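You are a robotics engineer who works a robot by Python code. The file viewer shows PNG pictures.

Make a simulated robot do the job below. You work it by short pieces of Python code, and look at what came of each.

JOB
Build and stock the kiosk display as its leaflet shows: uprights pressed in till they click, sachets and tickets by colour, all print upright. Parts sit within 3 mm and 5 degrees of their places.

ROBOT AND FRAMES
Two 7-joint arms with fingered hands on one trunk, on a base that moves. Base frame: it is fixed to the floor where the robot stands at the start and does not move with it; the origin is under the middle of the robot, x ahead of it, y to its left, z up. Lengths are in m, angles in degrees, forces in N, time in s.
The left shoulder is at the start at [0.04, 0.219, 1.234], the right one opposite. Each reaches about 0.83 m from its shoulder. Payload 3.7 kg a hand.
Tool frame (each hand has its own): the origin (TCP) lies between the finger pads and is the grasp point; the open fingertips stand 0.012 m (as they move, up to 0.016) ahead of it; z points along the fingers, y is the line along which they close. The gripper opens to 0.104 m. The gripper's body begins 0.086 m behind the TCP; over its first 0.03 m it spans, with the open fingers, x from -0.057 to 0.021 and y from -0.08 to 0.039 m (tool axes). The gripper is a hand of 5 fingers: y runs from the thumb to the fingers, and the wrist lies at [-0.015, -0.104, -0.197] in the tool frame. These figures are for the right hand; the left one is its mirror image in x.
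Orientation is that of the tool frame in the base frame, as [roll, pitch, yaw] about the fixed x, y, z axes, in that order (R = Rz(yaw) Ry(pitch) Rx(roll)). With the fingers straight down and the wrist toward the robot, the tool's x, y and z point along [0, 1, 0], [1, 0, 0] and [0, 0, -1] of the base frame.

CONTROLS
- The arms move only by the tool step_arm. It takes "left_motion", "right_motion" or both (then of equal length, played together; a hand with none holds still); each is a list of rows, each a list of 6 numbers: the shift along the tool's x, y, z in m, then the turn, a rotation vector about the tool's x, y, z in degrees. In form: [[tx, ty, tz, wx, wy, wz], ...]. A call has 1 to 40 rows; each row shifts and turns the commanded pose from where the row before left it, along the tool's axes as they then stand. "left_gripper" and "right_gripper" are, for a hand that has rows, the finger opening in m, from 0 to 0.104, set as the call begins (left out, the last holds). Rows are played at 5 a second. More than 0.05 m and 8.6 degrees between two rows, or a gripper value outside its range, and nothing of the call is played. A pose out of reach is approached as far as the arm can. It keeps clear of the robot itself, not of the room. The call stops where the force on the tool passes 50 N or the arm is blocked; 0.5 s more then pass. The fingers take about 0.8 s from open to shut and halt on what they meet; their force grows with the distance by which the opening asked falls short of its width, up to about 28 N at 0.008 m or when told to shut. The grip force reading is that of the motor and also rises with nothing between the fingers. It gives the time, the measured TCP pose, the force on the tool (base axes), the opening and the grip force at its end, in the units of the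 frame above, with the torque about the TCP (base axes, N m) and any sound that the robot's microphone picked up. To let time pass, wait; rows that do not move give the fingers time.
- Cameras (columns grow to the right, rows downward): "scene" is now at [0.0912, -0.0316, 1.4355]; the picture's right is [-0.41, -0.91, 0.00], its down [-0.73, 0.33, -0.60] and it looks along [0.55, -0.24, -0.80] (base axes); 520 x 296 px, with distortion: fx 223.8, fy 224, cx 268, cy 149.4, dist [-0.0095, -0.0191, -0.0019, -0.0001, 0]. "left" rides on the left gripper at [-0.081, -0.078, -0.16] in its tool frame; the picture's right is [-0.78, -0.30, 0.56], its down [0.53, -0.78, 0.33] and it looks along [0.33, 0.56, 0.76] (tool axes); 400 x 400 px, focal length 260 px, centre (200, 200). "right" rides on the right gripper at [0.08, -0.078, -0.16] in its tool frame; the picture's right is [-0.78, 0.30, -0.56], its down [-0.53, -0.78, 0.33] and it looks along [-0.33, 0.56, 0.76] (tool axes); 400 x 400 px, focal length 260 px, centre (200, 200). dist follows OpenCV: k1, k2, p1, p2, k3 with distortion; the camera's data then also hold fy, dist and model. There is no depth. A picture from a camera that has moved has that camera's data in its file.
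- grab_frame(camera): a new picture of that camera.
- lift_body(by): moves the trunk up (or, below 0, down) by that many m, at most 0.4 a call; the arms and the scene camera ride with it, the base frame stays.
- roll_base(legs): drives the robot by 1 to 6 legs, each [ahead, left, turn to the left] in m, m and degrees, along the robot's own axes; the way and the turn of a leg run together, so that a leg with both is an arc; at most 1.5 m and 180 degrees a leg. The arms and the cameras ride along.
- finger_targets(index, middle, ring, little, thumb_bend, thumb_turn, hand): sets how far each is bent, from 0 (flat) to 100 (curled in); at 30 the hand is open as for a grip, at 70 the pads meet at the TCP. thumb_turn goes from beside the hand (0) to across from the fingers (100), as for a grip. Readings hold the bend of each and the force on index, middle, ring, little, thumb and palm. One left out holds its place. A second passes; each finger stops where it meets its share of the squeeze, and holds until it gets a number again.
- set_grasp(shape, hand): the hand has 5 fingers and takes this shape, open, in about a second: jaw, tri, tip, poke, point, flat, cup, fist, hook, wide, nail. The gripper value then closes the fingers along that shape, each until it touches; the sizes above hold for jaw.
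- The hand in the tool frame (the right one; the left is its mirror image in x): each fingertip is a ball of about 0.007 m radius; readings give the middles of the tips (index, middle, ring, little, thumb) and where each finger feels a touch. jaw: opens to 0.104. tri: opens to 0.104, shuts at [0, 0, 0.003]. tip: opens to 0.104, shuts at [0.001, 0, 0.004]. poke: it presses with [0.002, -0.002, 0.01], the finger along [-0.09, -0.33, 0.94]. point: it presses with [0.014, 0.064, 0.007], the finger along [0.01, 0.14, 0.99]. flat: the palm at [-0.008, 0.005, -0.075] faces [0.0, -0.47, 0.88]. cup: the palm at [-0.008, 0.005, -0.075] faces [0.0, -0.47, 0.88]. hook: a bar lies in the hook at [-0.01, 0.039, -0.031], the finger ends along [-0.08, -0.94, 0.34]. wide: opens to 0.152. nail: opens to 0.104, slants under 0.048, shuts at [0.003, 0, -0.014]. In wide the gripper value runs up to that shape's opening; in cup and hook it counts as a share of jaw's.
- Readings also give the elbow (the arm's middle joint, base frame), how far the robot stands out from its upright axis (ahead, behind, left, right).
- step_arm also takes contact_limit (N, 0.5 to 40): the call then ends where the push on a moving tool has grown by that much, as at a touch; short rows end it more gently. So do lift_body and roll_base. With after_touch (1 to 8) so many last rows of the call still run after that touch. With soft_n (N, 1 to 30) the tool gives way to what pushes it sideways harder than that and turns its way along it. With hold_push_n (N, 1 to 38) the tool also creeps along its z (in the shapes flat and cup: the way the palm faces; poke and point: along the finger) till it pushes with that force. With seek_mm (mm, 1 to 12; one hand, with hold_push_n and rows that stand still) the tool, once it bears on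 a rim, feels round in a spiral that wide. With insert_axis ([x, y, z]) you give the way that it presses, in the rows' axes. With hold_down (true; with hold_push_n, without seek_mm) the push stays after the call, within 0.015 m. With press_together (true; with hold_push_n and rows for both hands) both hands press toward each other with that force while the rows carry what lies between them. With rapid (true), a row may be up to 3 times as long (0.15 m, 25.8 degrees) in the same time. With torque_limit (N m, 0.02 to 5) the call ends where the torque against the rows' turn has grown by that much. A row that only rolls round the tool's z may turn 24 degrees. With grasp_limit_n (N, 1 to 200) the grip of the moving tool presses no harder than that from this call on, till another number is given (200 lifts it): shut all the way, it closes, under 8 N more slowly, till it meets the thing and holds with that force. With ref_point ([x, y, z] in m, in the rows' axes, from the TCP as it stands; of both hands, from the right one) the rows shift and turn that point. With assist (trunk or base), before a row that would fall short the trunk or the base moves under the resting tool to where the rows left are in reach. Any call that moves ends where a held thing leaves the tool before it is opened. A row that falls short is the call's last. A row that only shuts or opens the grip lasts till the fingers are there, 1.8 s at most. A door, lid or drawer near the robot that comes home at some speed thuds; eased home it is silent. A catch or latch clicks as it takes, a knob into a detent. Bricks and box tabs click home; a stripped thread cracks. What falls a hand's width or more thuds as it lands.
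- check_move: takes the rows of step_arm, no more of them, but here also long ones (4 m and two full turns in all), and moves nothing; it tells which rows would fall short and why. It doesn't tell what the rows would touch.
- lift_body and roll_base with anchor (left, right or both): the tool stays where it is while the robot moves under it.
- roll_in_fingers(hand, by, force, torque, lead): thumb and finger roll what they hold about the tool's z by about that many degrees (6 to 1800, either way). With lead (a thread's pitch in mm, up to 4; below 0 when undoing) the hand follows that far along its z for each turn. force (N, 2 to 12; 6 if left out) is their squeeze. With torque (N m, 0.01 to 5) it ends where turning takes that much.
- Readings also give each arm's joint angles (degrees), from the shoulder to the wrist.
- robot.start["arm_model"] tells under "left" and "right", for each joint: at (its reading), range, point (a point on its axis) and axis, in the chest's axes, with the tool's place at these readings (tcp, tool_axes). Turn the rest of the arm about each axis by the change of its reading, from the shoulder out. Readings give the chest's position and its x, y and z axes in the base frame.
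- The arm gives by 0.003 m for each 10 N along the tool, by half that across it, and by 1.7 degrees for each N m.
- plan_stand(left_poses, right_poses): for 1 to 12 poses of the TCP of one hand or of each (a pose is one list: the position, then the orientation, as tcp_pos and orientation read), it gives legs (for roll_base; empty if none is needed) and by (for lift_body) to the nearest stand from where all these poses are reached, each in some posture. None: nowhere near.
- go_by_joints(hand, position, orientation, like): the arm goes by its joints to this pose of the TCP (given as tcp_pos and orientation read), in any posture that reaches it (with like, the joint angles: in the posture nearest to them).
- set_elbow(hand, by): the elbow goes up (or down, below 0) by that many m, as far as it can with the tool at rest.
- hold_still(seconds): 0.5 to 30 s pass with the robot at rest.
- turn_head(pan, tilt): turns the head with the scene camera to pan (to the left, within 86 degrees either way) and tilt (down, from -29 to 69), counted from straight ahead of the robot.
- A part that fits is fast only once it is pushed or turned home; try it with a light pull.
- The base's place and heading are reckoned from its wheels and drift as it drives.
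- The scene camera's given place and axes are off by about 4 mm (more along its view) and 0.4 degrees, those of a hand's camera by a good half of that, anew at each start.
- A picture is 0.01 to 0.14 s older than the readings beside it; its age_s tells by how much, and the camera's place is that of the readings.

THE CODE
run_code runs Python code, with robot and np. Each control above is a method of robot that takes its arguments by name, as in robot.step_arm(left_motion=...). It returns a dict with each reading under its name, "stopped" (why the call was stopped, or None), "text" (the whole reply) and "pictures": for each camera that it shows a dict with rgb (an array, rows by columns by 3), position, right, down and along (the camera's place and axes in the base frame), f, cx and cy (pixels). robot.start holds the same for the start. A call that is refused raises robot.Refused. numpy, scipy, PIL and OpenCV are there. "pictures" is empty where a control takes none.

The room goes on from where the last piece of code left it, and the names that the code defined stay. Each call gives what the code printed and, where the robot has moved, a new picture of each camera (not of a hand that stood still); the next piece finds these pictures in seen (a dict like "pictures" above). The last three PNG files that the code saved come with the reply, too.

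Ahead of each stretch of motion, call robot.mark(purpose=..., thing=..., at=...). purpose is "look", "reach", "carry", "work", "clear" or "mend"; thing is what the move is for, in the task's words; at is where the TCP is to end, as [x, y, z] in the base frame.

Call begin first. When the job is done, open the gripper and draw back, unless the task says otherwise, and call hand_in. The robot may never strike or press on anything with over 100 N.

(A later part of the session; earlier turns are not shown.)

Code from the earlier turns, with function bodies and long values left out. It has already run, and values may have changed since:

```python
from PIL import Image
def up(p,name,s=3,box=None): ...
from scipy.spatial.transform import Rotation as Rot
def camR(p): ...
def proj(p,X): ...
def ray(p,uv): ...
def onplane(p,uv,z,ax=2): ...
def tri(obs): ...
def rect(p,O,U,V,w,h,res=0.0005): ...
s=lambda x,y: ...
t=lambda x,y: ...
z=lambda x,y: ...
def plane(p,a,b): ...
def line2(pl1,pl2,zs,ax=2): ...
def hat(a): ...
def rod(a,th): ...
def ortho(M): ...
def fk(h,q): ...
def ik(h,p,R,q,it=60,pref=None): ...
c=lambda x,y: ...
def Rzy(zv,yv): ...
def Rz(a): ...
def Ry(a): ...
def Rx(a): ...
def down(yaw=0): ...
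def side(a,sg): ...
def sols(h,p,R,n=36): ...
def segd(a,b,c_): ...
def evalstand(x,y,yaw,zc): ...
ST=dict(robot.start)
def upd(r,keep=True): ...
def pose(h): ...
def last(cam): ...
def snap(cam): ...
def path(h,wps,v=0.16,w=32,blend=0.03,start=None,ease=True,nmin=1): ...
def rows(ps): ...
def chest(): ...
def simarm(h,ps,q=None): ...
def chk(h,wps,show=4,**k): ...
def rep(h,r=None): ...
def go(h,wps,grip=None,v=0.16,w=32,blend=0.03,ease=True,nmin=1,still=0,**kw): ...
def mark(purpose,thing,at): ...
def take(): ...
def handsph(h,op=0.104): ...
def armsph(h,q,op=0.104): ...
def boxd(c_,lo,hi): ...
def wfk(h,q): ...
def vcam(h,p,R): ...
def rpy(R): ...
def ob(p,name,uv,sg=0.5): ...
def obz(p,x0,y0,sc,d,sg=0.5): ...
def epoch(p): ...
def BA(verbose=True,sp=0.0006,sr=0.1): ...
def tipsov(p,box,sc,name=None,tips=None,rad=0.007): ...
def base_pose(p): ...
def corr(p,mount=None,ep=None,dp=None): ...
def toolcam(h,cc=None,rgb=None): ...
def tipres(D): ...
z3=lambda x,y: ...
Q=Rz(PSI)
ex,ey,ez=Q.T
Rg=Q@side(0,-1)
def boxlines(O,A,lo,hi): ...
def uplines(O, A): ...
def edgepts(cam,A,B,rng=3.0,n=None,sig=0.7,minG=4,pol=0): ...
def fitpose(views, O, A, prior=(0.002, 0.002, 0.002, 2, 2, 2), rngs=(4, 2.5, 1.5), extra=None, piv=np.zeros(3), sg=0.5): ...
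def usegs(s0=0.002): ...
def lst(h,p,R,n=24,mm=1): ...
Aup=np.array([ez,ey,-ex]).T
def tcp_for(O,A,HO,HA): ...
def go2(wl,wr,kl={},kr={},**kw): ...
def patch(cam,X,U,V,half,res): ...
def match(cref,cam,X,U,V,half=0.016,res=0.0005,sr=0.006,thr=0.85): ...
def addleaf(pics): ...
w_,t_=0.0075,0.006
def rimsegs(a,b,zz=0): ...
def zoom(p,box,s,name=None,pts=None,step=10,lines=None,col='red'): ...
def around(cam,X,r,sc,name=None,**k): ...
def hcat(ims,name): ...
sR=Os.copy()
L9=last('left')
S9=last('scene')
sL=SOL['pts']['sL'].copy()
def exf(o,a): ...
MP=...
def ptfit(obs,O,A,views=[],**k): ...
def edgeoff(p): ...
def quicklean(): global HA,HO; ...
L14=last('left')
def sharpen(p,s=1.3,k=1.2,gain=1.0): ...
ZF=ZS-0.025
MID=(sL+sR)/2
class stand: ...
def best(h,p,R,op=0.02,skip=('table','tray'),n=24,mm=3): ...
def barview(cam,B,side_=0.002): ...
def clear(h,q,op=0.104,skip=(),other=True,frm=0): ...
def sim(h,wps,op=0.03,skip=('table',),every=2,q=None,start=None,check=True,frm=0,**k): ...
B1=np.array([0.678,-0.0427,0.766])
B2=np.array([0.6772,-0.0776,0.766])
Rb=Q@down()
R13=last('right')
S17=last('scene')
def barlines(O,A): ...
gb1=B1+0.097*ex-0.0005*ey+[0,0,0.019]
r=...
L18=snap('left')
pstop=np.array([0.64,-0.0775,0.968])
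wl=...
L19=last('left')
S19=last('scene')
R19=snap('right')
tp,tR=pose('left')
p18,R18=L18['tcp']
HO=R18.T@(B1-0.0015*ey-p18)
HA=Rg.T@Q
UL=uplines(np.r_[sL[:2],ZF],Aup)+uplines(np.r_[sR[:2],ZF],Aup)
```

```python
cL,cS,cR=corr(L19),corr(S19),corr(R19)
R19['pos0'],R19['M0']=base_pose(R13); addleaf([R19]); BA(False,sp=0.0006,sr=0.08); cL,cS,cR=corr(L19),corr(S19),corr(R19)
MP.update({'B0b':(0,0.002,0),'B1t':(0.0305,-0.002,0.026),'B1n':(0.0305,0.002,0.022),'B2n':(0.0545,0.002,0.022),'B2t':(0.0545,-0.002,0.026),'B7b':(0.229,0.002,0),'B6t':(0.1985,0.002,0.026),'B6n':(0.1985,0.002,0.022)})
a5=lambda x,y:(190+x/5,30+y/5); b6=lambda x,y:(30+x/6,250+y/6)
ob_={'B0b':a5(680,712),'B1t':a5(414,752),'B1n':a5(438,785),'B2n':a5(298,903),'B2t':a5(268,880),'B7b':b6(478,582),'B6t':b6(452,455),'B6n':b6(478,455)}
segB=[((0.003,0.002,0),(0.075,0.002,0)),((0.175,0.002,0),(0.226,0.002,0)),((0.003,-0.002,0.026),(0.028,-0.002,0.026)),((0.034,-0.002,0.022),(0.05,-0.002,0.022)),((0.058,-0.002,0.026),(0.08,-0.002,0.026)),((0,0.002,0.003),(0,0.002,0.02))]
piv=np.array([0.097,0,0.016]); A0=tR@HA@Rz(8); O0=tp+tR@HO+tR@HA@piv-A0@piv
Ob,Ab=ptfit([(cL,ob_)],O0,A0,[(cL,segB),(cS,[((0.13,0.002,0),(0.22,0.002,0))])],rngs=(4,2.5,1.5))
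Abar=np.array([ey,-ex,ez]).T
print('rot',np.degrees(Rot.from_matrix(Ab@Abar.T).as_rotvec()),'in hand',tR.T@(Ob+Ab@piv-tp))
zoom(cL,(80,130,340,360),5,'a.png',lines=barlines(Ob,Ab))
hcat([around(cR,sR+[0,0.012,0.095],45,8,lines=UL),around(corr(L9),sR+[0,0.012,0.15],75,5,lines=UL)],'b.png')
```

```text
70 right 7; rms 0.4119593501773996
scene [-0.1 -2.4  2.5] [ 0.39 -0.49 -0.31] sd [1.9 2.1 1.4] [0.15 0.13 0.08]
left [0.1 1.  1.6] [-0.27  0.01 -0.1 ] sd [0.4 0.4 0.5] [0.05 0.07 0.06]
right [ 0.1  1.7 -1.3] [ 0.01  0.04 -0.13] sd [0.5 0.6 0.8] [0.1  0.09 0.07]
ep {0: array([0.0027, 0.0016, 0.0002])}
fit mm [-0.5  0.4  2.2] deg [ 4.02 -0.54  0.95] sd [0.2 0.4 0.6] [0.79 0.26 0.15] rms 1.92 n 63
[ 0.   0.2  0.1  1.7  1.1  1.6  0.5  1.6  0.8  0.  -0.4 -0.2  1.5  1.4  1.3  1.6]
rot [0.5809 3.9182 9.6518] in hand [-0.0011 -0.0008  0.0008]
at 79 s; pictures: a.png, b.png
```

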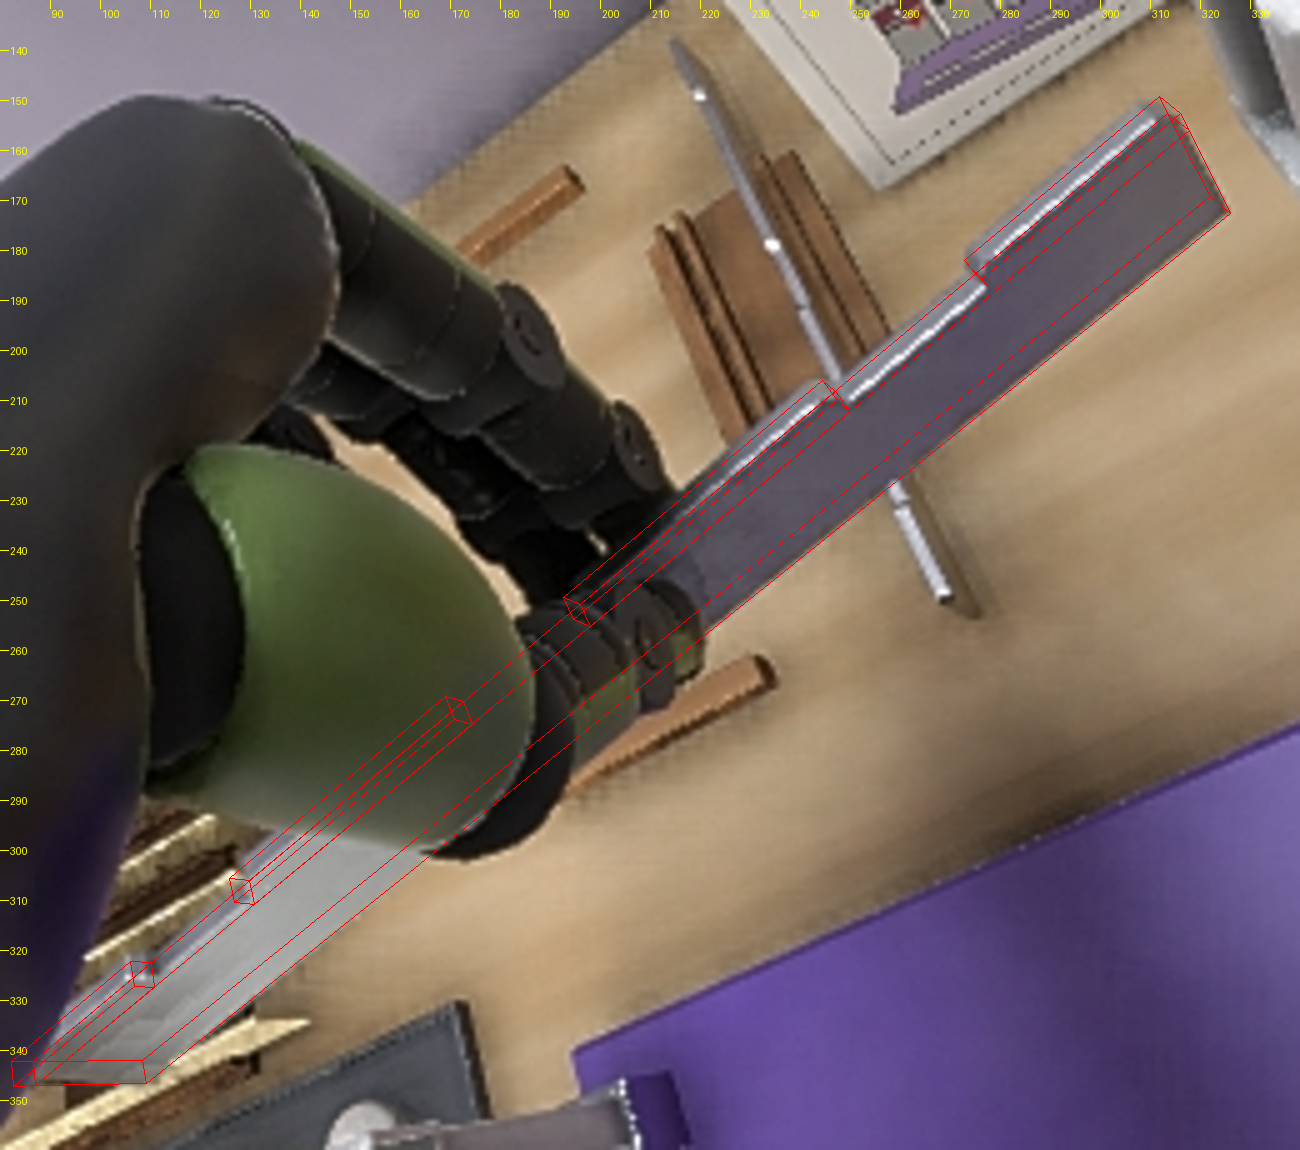

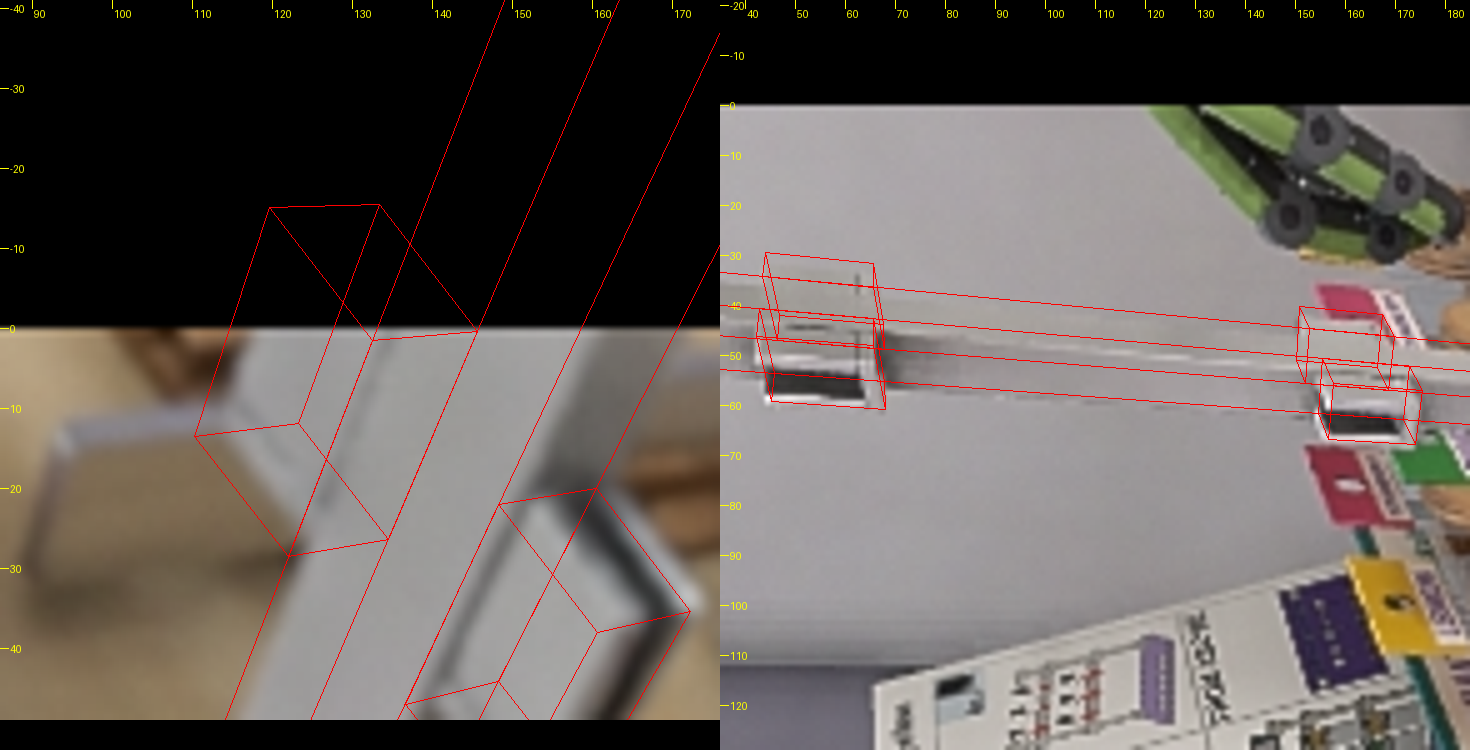

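```python
MP.update({'cB':(0.1262,0.0195,-0.0053),'cF':(0.1262,0.0195,0.0053),'dB':(0.2365,0.0195,-0.0053),'dF':(0.2365,0.0195,0.0053),'eB':(0.30,0.0195,-0.0053),'eF':(0.30,0.0195,0.0053)})
pivb=piv.copy(); piv=np.array([0.1,0,0])
def fitup(obs,O,views,**k):
    ef=lambda o,a: np.concatenate([np.zeros(0)]+[(proj(c_,o+a@np.array(MP[n]))-uv)/sg for c_,d,sg in obs for n,uv in d.items()])
    o,a=fitpose(views,O,Aup,extra=ef,piv=np.zeros(3),prior=(0.001,0.002,0.002,0.3,0.25,0.25),**k); print(ef(o,a).round(1)); return o,a
def longs(cs,rs): return [((a,y,zz),(b,y,zz)) for y,zz in cs for a,b in rs]
OR,AR=fitup([(cL,{'dB':a5(805,903),'dF':a5(886,1020),'cB':a5(902,1150),'cF':a5(945,1208)},1.0),(cL,{'eB':a5(590,355),'eF':a5(740,543)},3.0)],np.r_[sR[:2]+[0.001,0],ZF],
   [(cR,longs([(w_,t_),(-w_,-t_)],[(0.03,0.1)])),(corr(L9),longs([(-w_,t_),(w_,-t_)],[(0.03,0.1),(0.135,0.21),(0.24,0.26)])),(corr(L14),longs([(-w_,t_),(w_,-t_)],[(0.135,0.21),(0.24,0.275)])),(corr(S9),longs([(-w_,t_),(w_,-t_)],[(0.035,0.1),(0.135,0.21)]))],rngs=(2,1.5))
OL,AL=fitup([],np.r_[sL[:2],ZF],[(cL,longs([(-w_,-t_),(w_,t_)],[(0.03,0.1),(0.135,0.2)])),(cS,longs([(-w_,t_),(w_,t_)],[(0.035,0.1),(0.135,0.21),(0.24,0.275)])),(corr(S17),longs([(-w_,t_),(w_,t_)],[(0.035,0.1),(0.135,0.21),(0.24,0.275)]))],rngs=(2,1.5))
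for s_ in (0.025,0.126,0.2365,0.30): print(s_,OL+AL[:,0]*s_,OR+AR[:,0]*s_)
UL=uplines(OL,AL)+uplines(OR,AR); piv=pivb
hcat([zoom(cL,(340,180,400,300),8,lines=UL),zoom(cL,(120,335,220,395),10,lines=UL)],'a.png')
```

```text
fit mm [ 2.  -0.2 -0.7] deg [ 0.01 -0.13  0.16] sd [0.9 0.2 0.2] [0.29 0.08 0.09] rms 0.68 n 99
[-0.2 -1.4  2.3 -0.2  0.2 -1.9  2.   0.8 -0.1  0.8  1.4  0.9]
fit mm [-0.   0.1 -1.2] deg [ 0.09  0.08 -0.02] sd [1.  0.5 0.3] [0.31 0.11 0.15] rms 0.37 n 67
[]
0.025 [0.5971 0.065  0.8055] [ 0.5881 -0.1838  0.8075]
0.126 [0.5973 0.065  0.9065] [ 0.5879 -0.1835  0.9085]
0.2365 [0.5974 0.0649 1.017 ] [ 0.5876 -0.1831  1.019 ]
0.3 [0.5975 0.0649 1.0805] [ 0.5875 -0.1829  1.0825]
at 79 s; pictures: a.png
```

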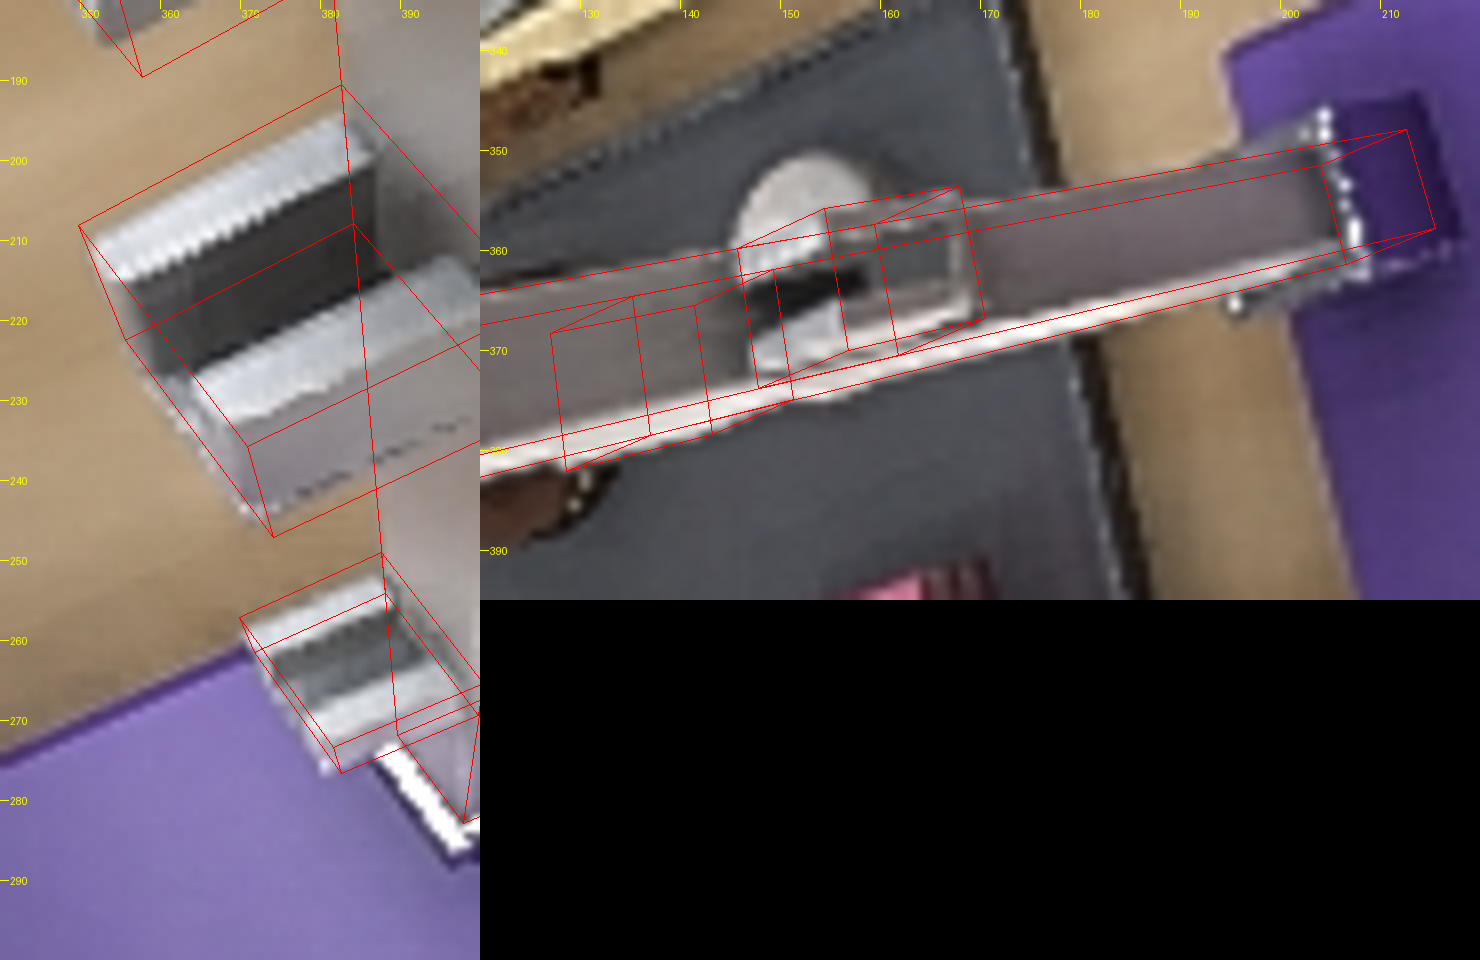

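```python
ZF=0.781; uL=np.array([0.5973,0.065,ZF]); uR=np.array([0.5879,-0.1836,ZF]); UL=uplines(uL,Aup)+uplines(uR,Aup); MIDF=(uL+uR)/2
print(np.degrees(np.arctan2(-(uL-uR)[0],(uL-uR)[1])),np.linalg.norm(uL-uR))
tp,tR=pose('left'); HO=tR.T@(Ob-tp); HA=tR.T@Ab
def bartcp(zb,dx=0,dy=0,A=None):
    A=Abar if A is None else A
    return tcp_for(MIDF+[0,0,zb-ZF]+dx*ex+dy*ey-A[:,0]*0.1145,A,HO,HA)
Ar=Rot.from_rotvec(np.radians(0.8)*ey).as_matrix()@Abar
w1=bartcp(0.94,0.022,A=Ar); w2=bartcp(0.925,0,A=Ar); w3=bartcp(0.911,A=Ar); print(w1[0],w3[0],rpy(w3[1]))
mark('carry','lower bar',w3[0])
go('left',[w1],v=0.06,w=15)
r=go('left',[w2,w3],v=0.025,blend=0.004,contact_limit=2.5)
L20=snap('left');S20=snap('scene'); tp,tR=pose('left')
hcat([zoom(corr(L20),(290,130,370,210),8,lines=barlines(tp+tR@HO,tR@HA)),zoom(corr(L20),(75,300,155,380),8,lines=barlines(tp+tR@HO,tR@HA))],'a.png')
hcat([zoom(corr(L20),(290,130,370,210),8),zoom(corr(L20),(75,300,155,380),8)],'b.png')
```

```text
-2.1654218539974908 0.2487776517294108
[ 0.6151 -0.0767  0.9569] [ 0.5931 -0.0759  0.9279] [176.73659796461632, 0.07015597012417385, 78.85322999645945]
left t 81.6 stop: None p [0.616, -0.0777, 0.9569] o [177.1, 0.1, 78.7] F [-0.3, 1.5, -0.5] M [0.0, 0.0, 0.02] w 0.0001 g 27.6 ff [17.3, 5.8, 2.9, 0.0, 26.3, 0.0] 
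   q [86.2, 6.5, -102.6, 106.7, 43.8, -89.4, 107.6] E [0.6036, 0.2315, 1.2104]
   >> left joints allow a turn about the tool's z of: [70.0, -90.0]
left t 83.9 stop: stopped in row 9 (left hand): the force on the tool changed by as much as was asked; the commanded pose now lies on the row's line, as far along as the tool got p [0.5941, -0.0767, 0.9435] o [176.5, -0.1, 78.9] F [0.5, -1.1, -1.3] M [-0.03, -0.03, 0.01] w 0.0001 g 28.3 ff [17.2, 6.1, 2.9, 0.0, 26.0, 0.1] 
   q [84.8, 4.7, -104.7, 109.1, 41.8, -91.8, 111.7] E [0.6043, 0.2243, 1.2046]
   >> left joints allow a turn about the tool's z of: [80.0, -80.0]
   >> stopped in row 9 (left hand): the force on the tool changed by as much as was asked; the commanded pose now lies on the row's line, as far along as the tool got
at 84 s; pictures: scene, left, a.png, b.png
```

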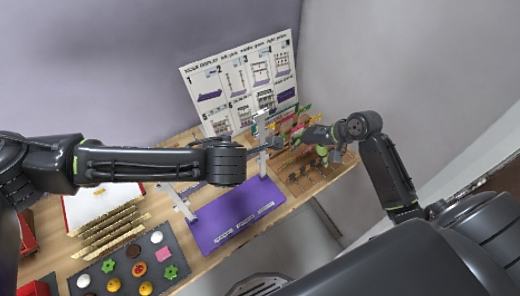

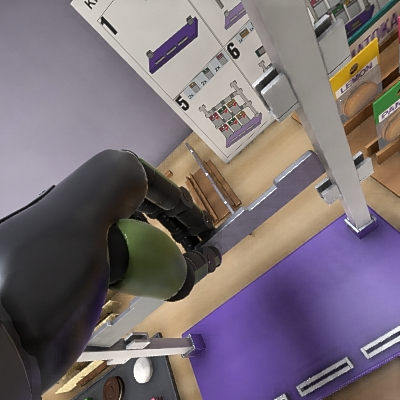

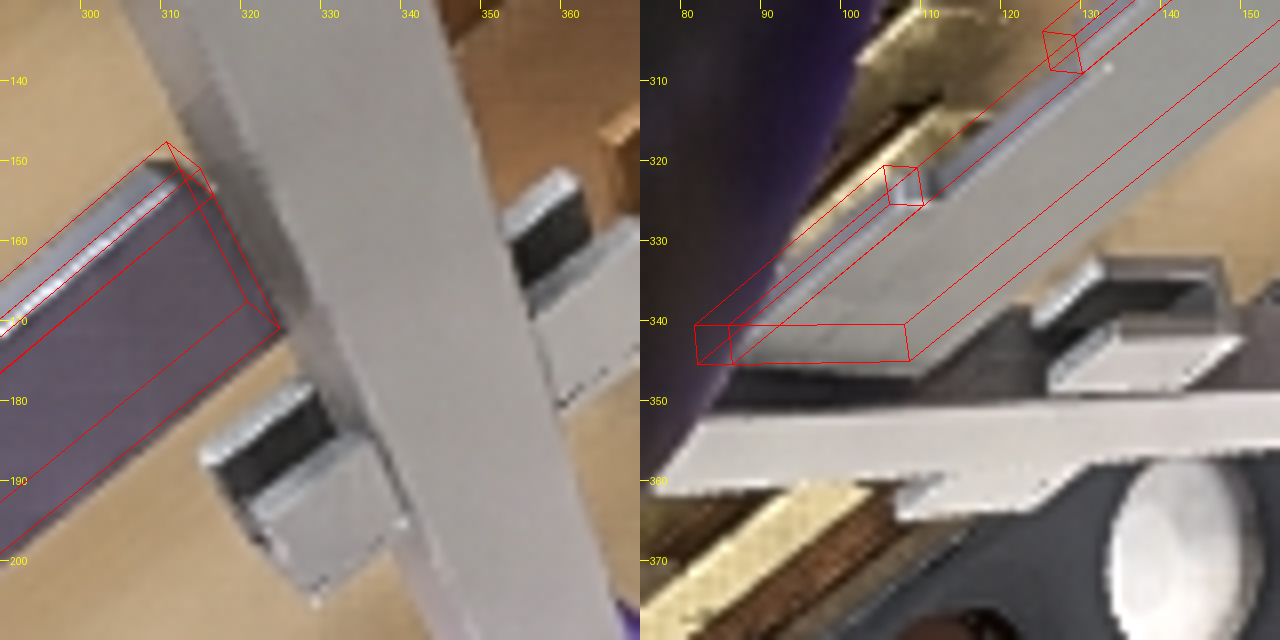

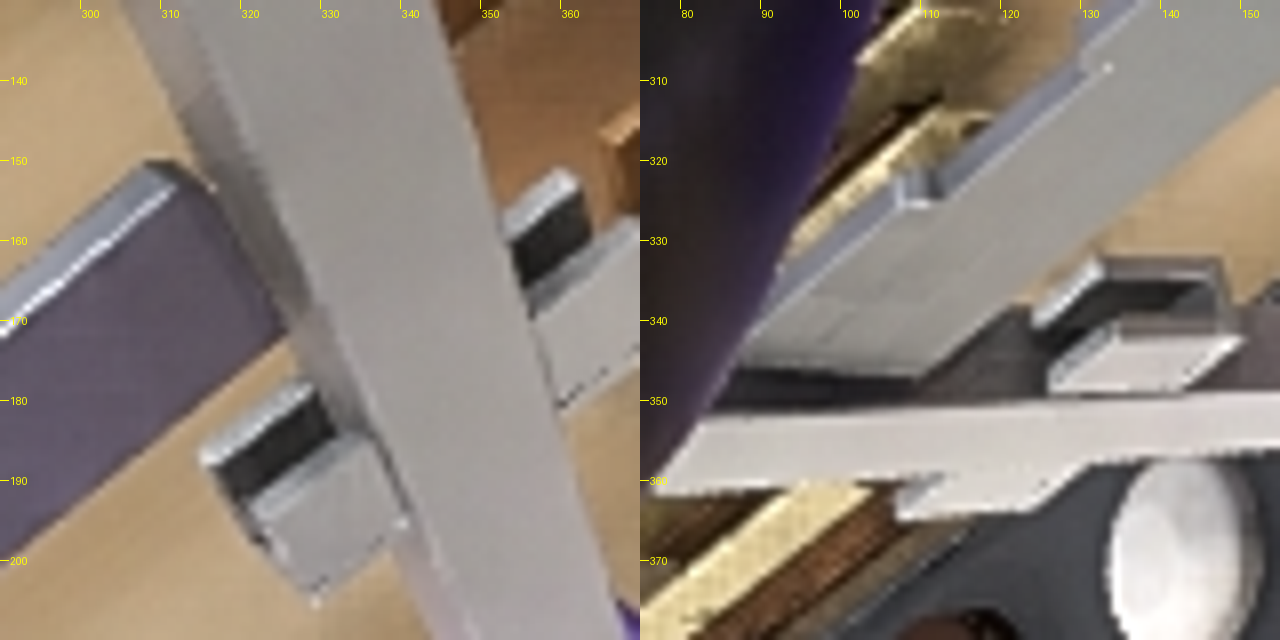

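```python
addleaf([L20,S20]); BA(False,sp=0.0006,sr=0.08); cL,cS=corr(L20),corr(S20)
def slotlines(s_):
    L=[]
    for O,sg in ((uL,-1),(uR,1)):
        for zz in (-0.0028,0.0028): L.append((O+Aup@np.array([s_,sg*0.0075,zz]),O+Aup@np.array([s_,sg*0.0195,zz])))
    return L
segB=[((0.003,0.002,0),(0.075,0.002,0)),((0.175,0.002,0),(0.226,0.002,0)),((0.003,-0.0015,0.0258),(0.028,-0.0015,0.0258)),((0.034,-0.0015,0.0218),(0.05,-0.0015,0.0218)),((0.058,-0.0015,0.0258),(0.08,-0.0015,0.0258)),((0.229,0.002,0.002),(0.229,0.002,0.02)),((0.18,-0.0015,0.0218),(0.195,-0.0015,0.0218)),((0.202,-0.0015,0.0258),(0.215,-0.0015,0.0258))]
def barreport(Ob,Ab):
    for n,s_,u in (('R',0.006,uR),('L',0.223,uL)):
        d=Ob+Ab[:,0]*s_-u; print(n,'x %.1f'%(1e3*d@ex),'gap %.1f'%(1e3*(abs(d@ey)-0.0135)),'z %.4f'%(d[2]+ZF),end=' | ')
    print('rot',np.degrees(Rot.from_matrix(Ab@Abar.T).as_rotvec()).round(2))
ef=lambda o,a:(proj(cL,o+a@np.array(MP['B0b']))-(290+287/8,130+328/8))/0.4
Ob,Ab=fitpose([(cL,segB)],tp+tR@HO,tR@HA,prior=(0.001,0.002,0.0007,3,0.5,2),piv=piv,rngs=(3,2,1.5),extra=ef); barreport(Ob,Ab)
LL=barlines(Ob,Ab)+slotlines(0.126)
hcat([zoom(cL,(290,130,370,210),8,lines=LL),zoom(cL,(75,300,155,380),8,lines=LL)],'a.png')
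zoom(cS,(165,150,275,225),10,'b.png',lines=LL)
```

```text
71 left 7; 72 scene 20; rms 0.4045790370222365
scene [-0.1 -2.4  2.5] [ 0.39 -0.5  -0.3 ] sd [1.9 2.1 1.4] [0.14 0.13 0.08]
left [0.1 1.  1.7] [-0.27  0.02 -0.09] sd [0.4 0.4 0.5] [0.05 0.07 0.06]
right [ 0.1  1.7 -1.3] [ 0.01  0.03 -0.13] sd [0.5 0.6 0.8] [0.1  0.09 0.07]
ep {0: array([0.0027, 0.0015, 0.0001])}
fit mm [ 0.1  0.3 -0.4] deg [2.74 0.09 0.32] sd [0.5 0.4 0.6] [0.56 0.34 0.23] rms 0.44 n 67
R x 0.5 gap 1.7 z 0.9261 | L x -0.7 gap 3.1 z 0.9263 | rot [0.17 3.28 0.37]
at 84 s; pictures: a.png, b.png
```

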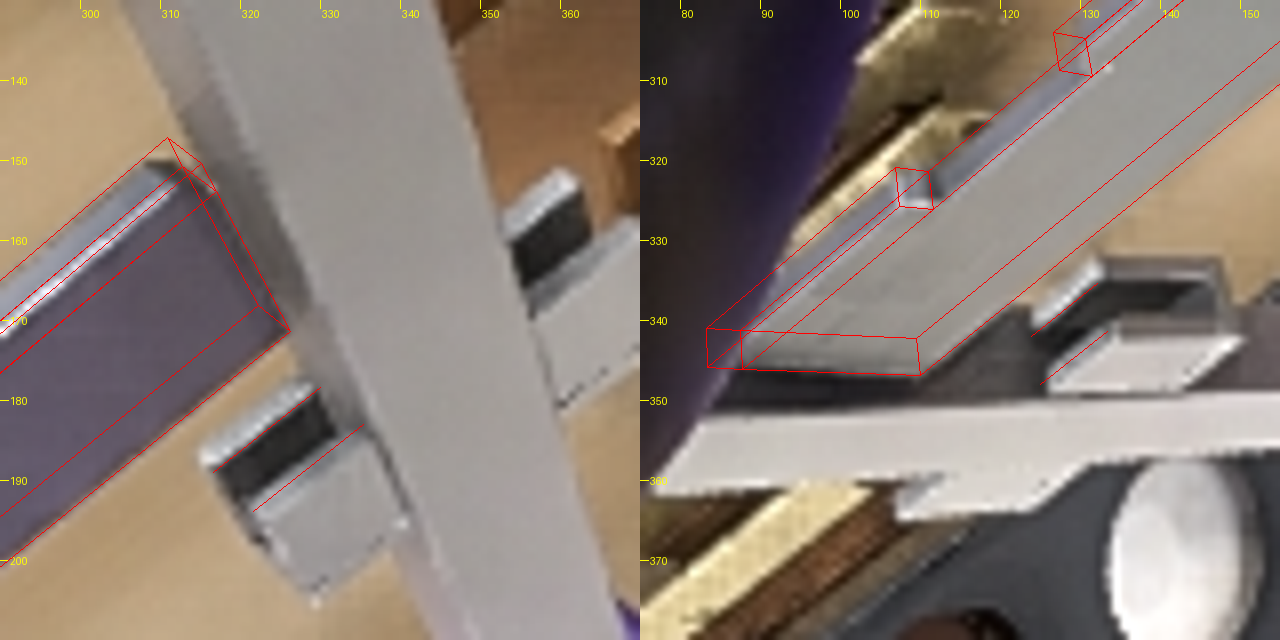

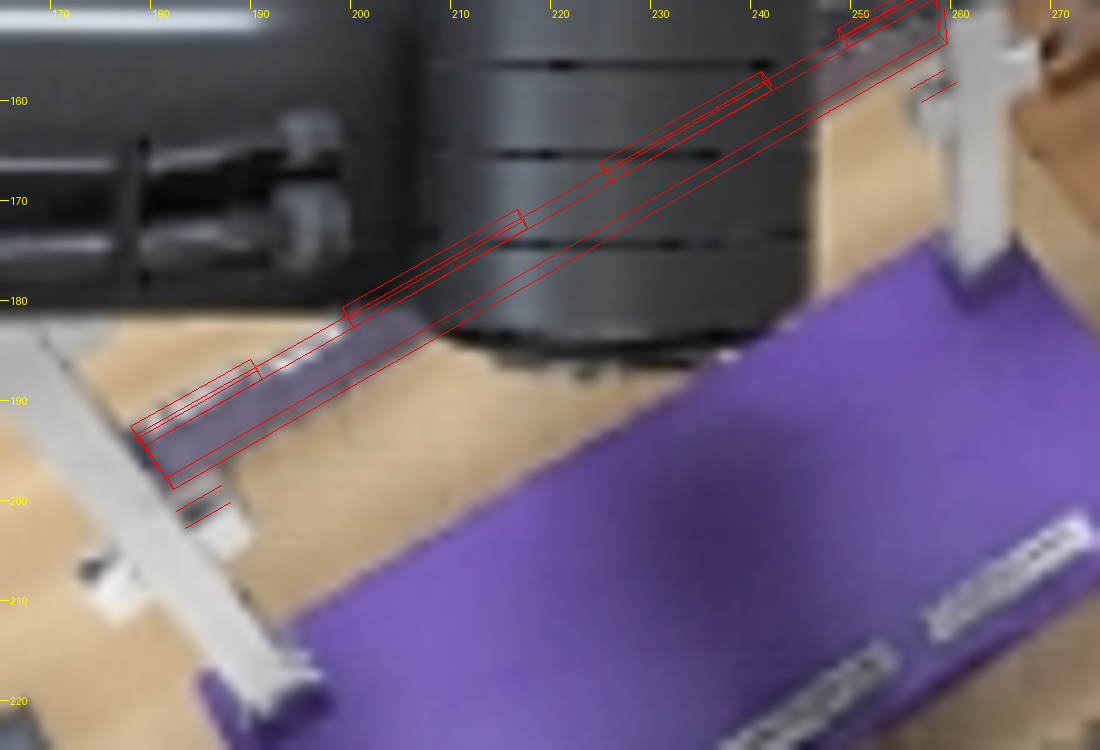

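```python
tp,tR=pose('left'); HO=tR.T@(Ob-tp); HA=tR.T@Ab
w3=bartcp(0.9095,A=Ar); go('left',[w3],v=0.03,w=6)
L21=snap('left'); addleaf([L21]); BA(False,sp=0.0006,sr=0.08); cL=corr(L21); tp,tR=pose('left')
Ob,Ab=fitpose([(cL,segB)],tp+tR@HO,tR@HA,prior=(0.0005,0.002,0.0007,1,0.3,2),piv=piv,rngs=(2,1.5)); barreport(Ob,Ab)
LL=barlines(Ob,Ab)+slotlines(0.126)
a=np.hstack([zoom(cL,(295,140,345,190),13,lines=LL),zoom(cL,(90,320,140,370),13,lines=LL)]);b=np.hstack([zoom(cL,(295,140,345,190),13),zoom(cL,(90,320,140,370),13)])
Image.fromarray(np.vstack([a,b])).save('a.png')
```

```text
left t 85.4 stop: None p [0.592, -0.0771, 0.928] o [174.0, -0.4, 78.2] F [0.5, -6.4, 0.2] M [0.11, -0.02, -0.1] w 0.0001 g 28.3 ff [15.6, 6.8, 3.3, 0.6, 25.6, 0.0] 
   q [83.1, 4.0, -107.6, 109.4, 37.0, -92.2, 113.8] E [0.6031, 0.2179, 1.1909]
   >> left joints allow a turn about the tool's z of: [90.0, -80.0]
73 left 6; rms 0.40305542398106875
scene [-0.1 -2.4  2.5] [ 0.38 -0.5  -0.3 ] sd [1.9 2.  1.4] [0.14 0.13 0.08]
left [0.  1.  1.7] [-0.28  0.01 -0.08] sd [0.4 0.4 0.5] [0.05 0.07 0.06]
right [ 0.1  1.6 -1.3] [ 0.02  0.02 -0.13] sd [0.5 0.6 0.8] [0.1  0.09 0.07]
ep {0: array([0.0027, 0.0015, 0.    ])}
fit mm [-0.1  0.4 -0.4] deg [-0.13  0.11 -0.11] sd [0.5 0.5 0.7] [0.75 0.31 0.23] rms 0.57 n 14
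R x -2.5 gap 1.1 z 0.9105 | L x -0.6 gap 3.7 z 0.9099 | rot [-0.14  0.65 -0.45]
at 85 s; pictures: scene, left, a.png
```

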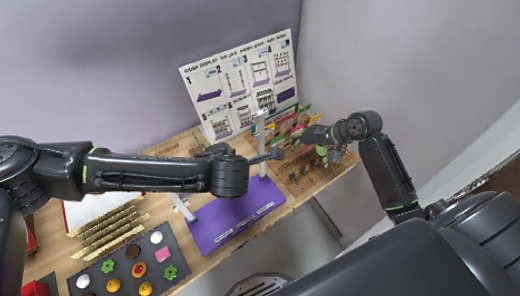

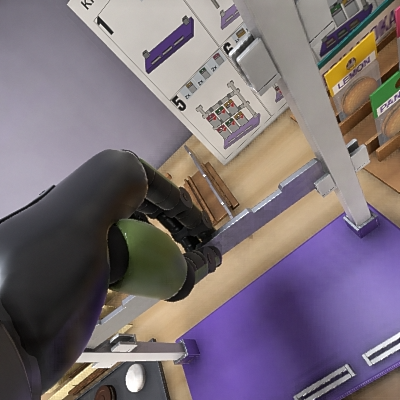

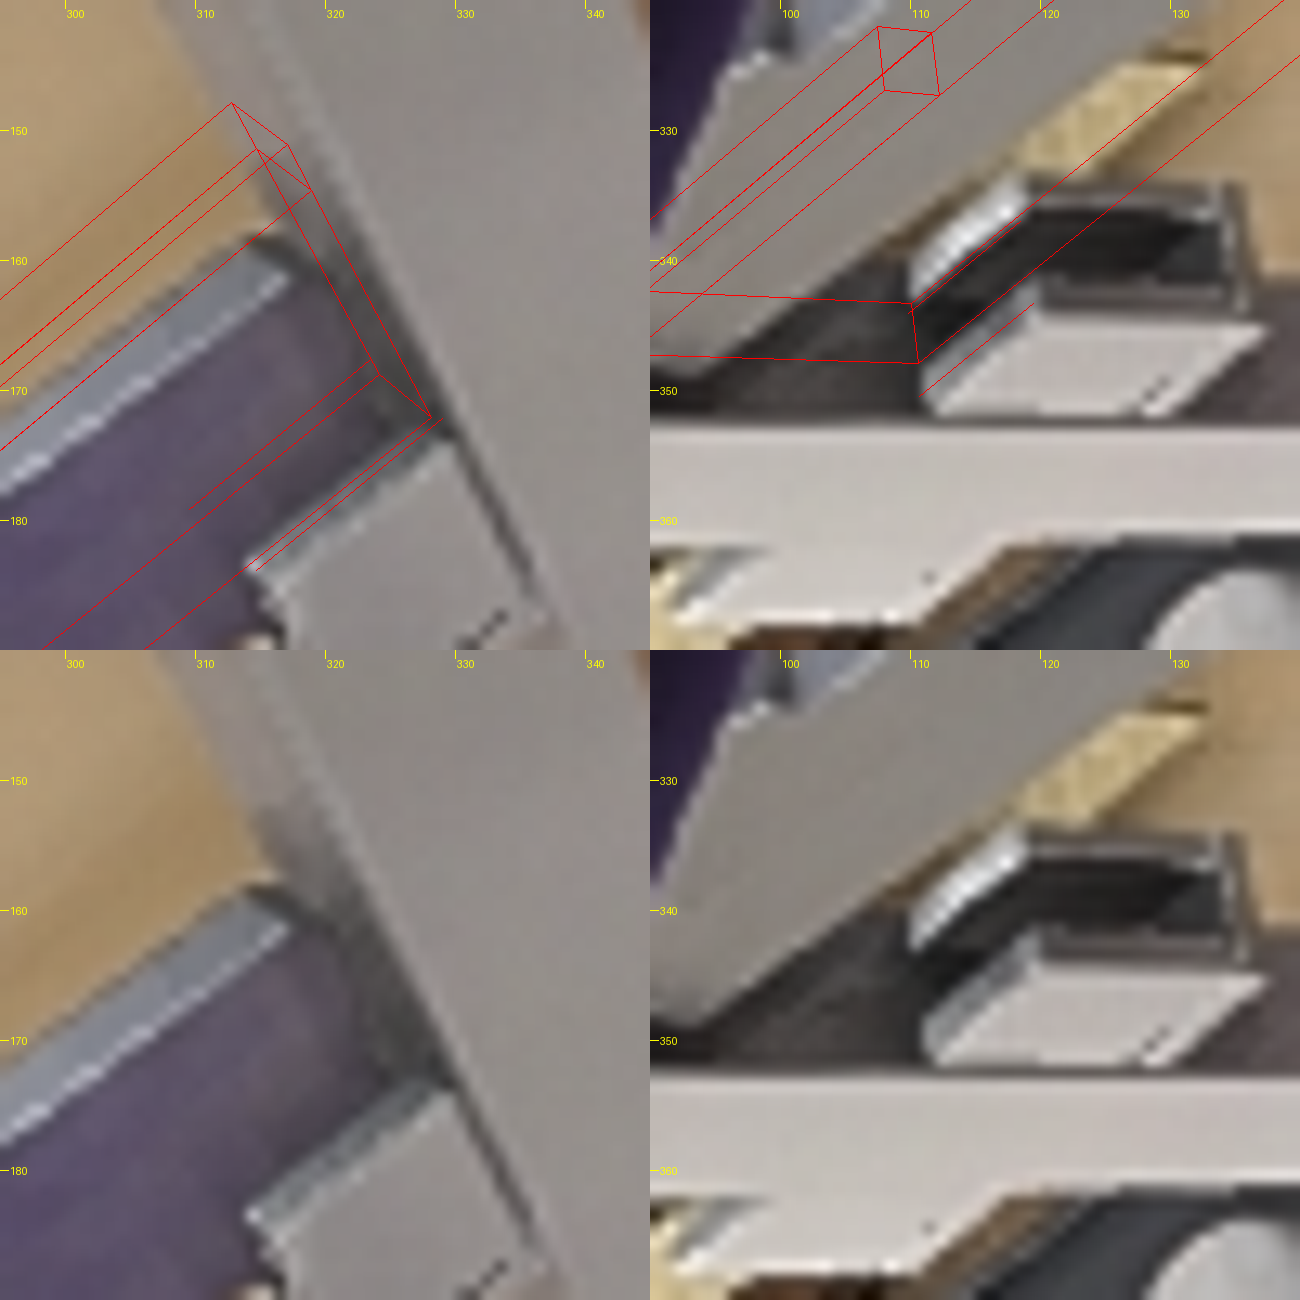

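```python
take();S21=last('scene'); addleaf([S21]); cS=corr(S21)
A0=tR@HA@Ry(-7); O0=tp+tR@HO+tR@HA@piv-A0@piv
segB2=[((0.02,0.002,0),(0.075,0.002,0)),((0.175,0.002,0),(0.226,0.002,0))]+segB[2:5]
ef=lambda o,a:np.r_[(proj(cL,o+a@np.array(MP['B7b']))-(90+(697-650)/13,320+376/13))/0.4]
Ob,Ab=fitpose([(cL,segB2),(cS,[((0.18,0.002,0),(0.22,0.002,0))])],O0,A0,prior=(0.002,0.002,0.002,2,4,3),piv=piv,rngs=(5,3,2,1.5),extra=ef); barreport(Ob,Ab)
LL=barlines(Ob,Ab)+slotlines(0.126)
zoom(cL,(70,130,370,380),5,'a.png',lines=LL+UL)
hcat([zoom(cS,(160,170,210,220),14),zoom(cS,(160,170,210,220),14,lines=LL+UL)],'b.png')
R21=snap('right'); zoom(R21,(80,0,200,100),8,'c.png')
```

```text
74 scene 22; fit mm [ 0.2  1.2 -1.1] deg [-10.2   -0.3    0.94] sd [1.9 1.4 1.9] [0.79 1.04 0.54] rms 0.83 n 53
R x 1.1 gap 4.3 z 0.8985 | L x -0.8 gap 2.2 z 0.9256 | rot [ 6.83 -9.77 -0.07]
at 85 s; pictures: a.png, b.png, c.png
```

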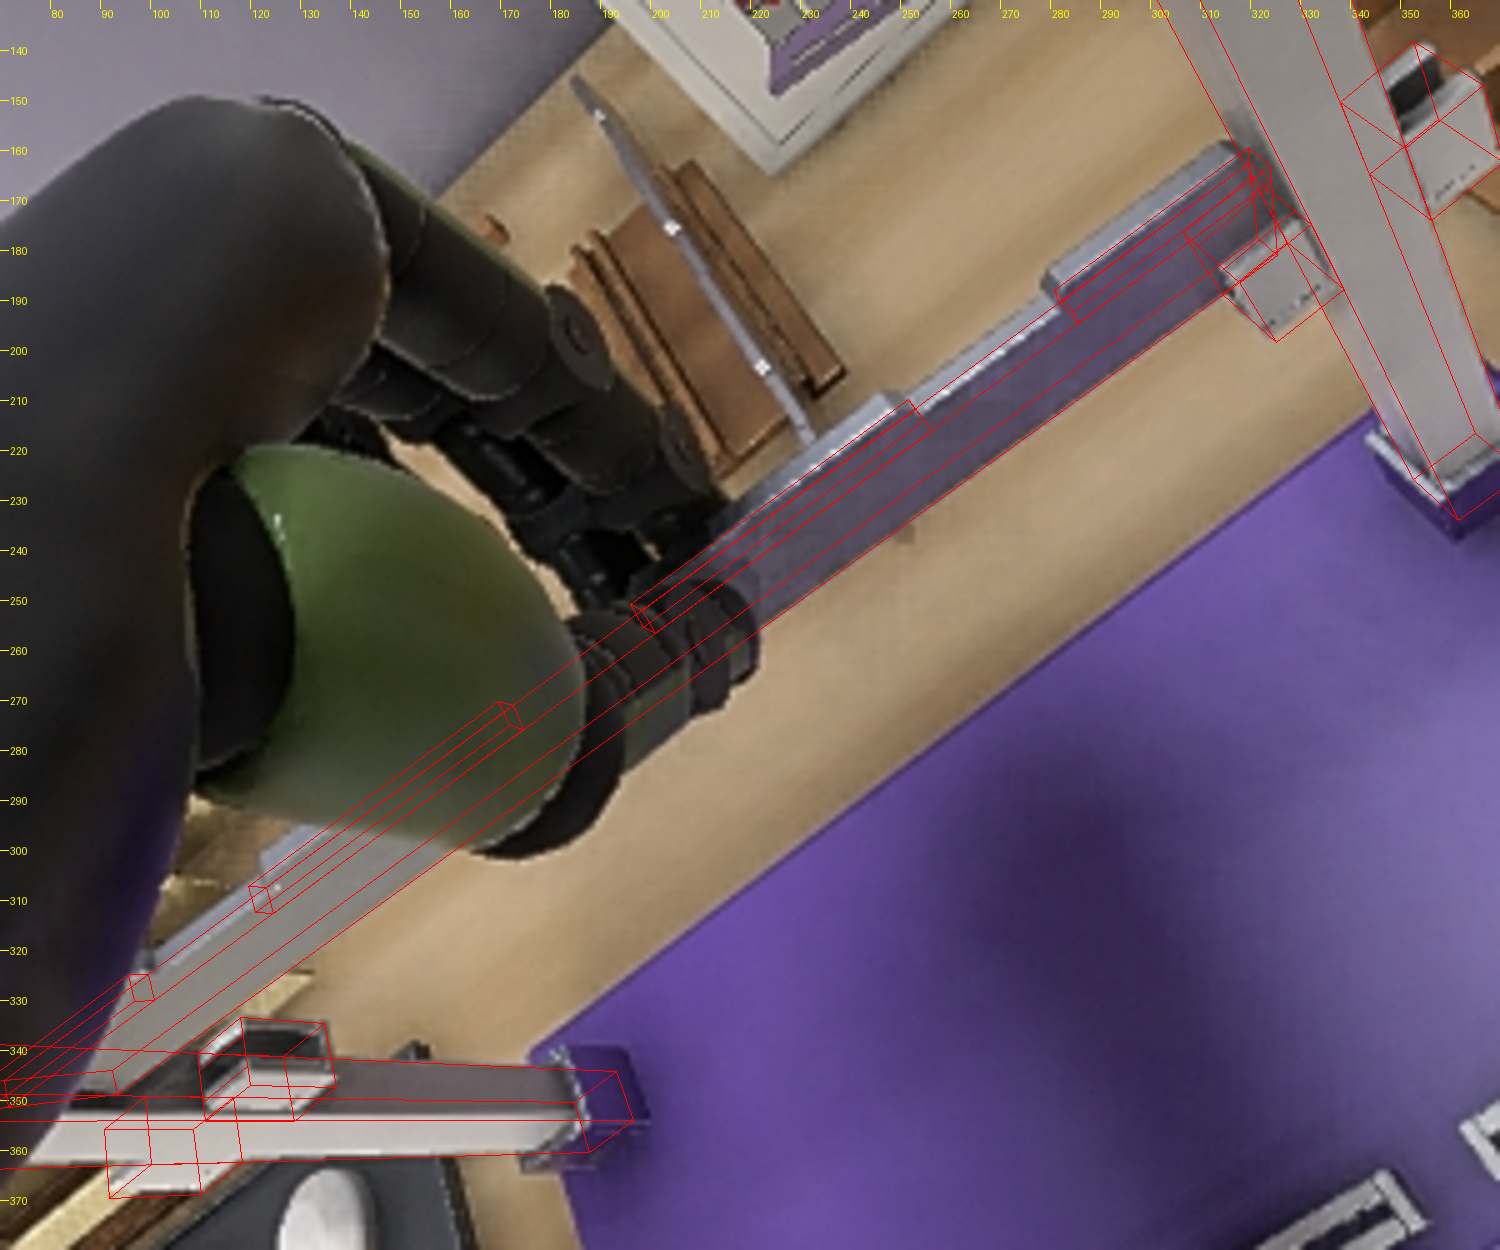

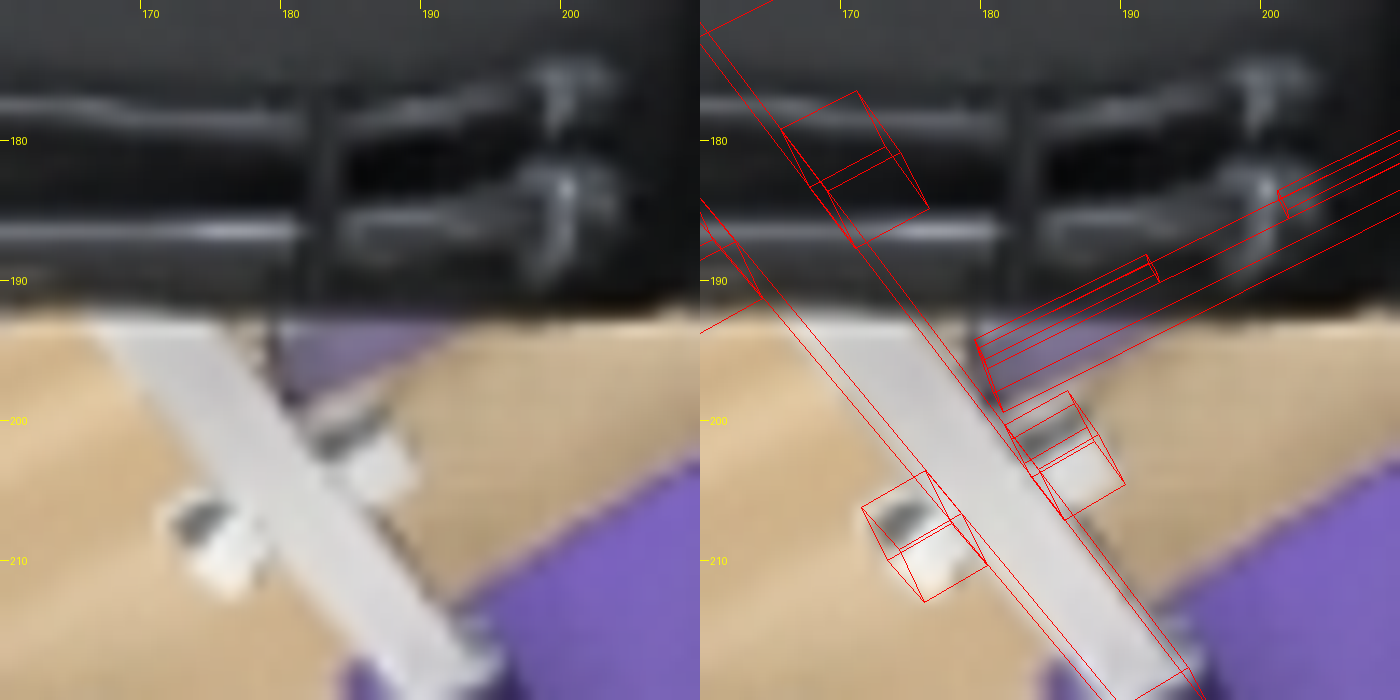

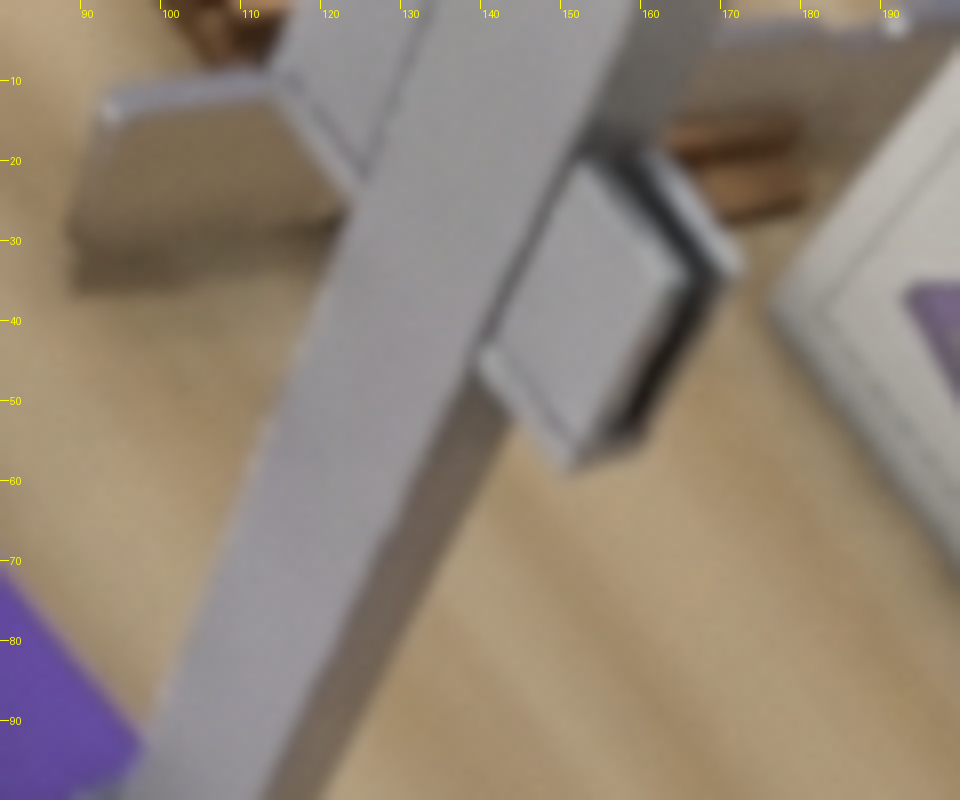

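```python
tp,tR=pose('left'); pv=Ob.copy()
dR=Rot.from_rotvec(np.radians(-4.0)*ex).as_matrix()
mark('mend','lower bar',tp+[0,-0.002,-0.007])
p0_=tp-0.0022*ey
go('left',[(p0_,tR),(pv-0.0022*ey+dR@(tp-pv)-0.0018*ey*0.6,dR@tR)],v=0.01,w=4,blend=0.0005)
L22=snap('left');S22=snap('scene'); addleaf([L22,S22]); BA(False,sp=0.0006,sr=0.08); cL=corr(L22);cS=corr(S22)
SLn=slotlines(0.126)
a=np.hstack([zoom(cL,(290,140,345,205),12,lines=SLn),zoom(cL,(80,310,135,375),12,lines=SLn)])
Image.fromarray(a).save('a.png'); zoom(cS,(160,170,210,220),14,'b.png',lines=SLn)
```

```text
left t 87.5 stop: None p [0.5922, -0.0764, 0.9218] o [173.2, 3.8, 78.9] F [-0.1, -1.7, -0.1] M [0.04, -0.03, 0.06] w 0.0001 g 28.4 ff [17.7, 4.5, 2.2, 0.1, 24.0, 0.0] 
   q [81.3, 5.9, -108.1, 110.7, 32.8, -90.4, 116.9] E [0.6036, 0.2304, 1.1821]
   >> left joints allow a turn about the tool's z of: [200.0, -80.0]
78 left 8; 79 scene 22; rms 0.3903552027244713
scene [-0.  -2.7  2.4] [ 0.39 -0.5  -0.29] sd [1.8 2.  1.3] [0.14 0.13 0.08]
left [0.  1.  1.7] [-0.27  0.02 -0.08] sd [0.4 0.4 0.5] [0.05 0.07 0.06]
right [ 0.1  1.6 -1.3] [ 0.02  0.01 -0.13] sd [0.5 0.6 0.8] [0.1  0.09 0.07]
ep {0: array([ 0.0027,  0.0015, -0.    ])}
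at 87 s; pictures: scene, left, a.png, b.png
```

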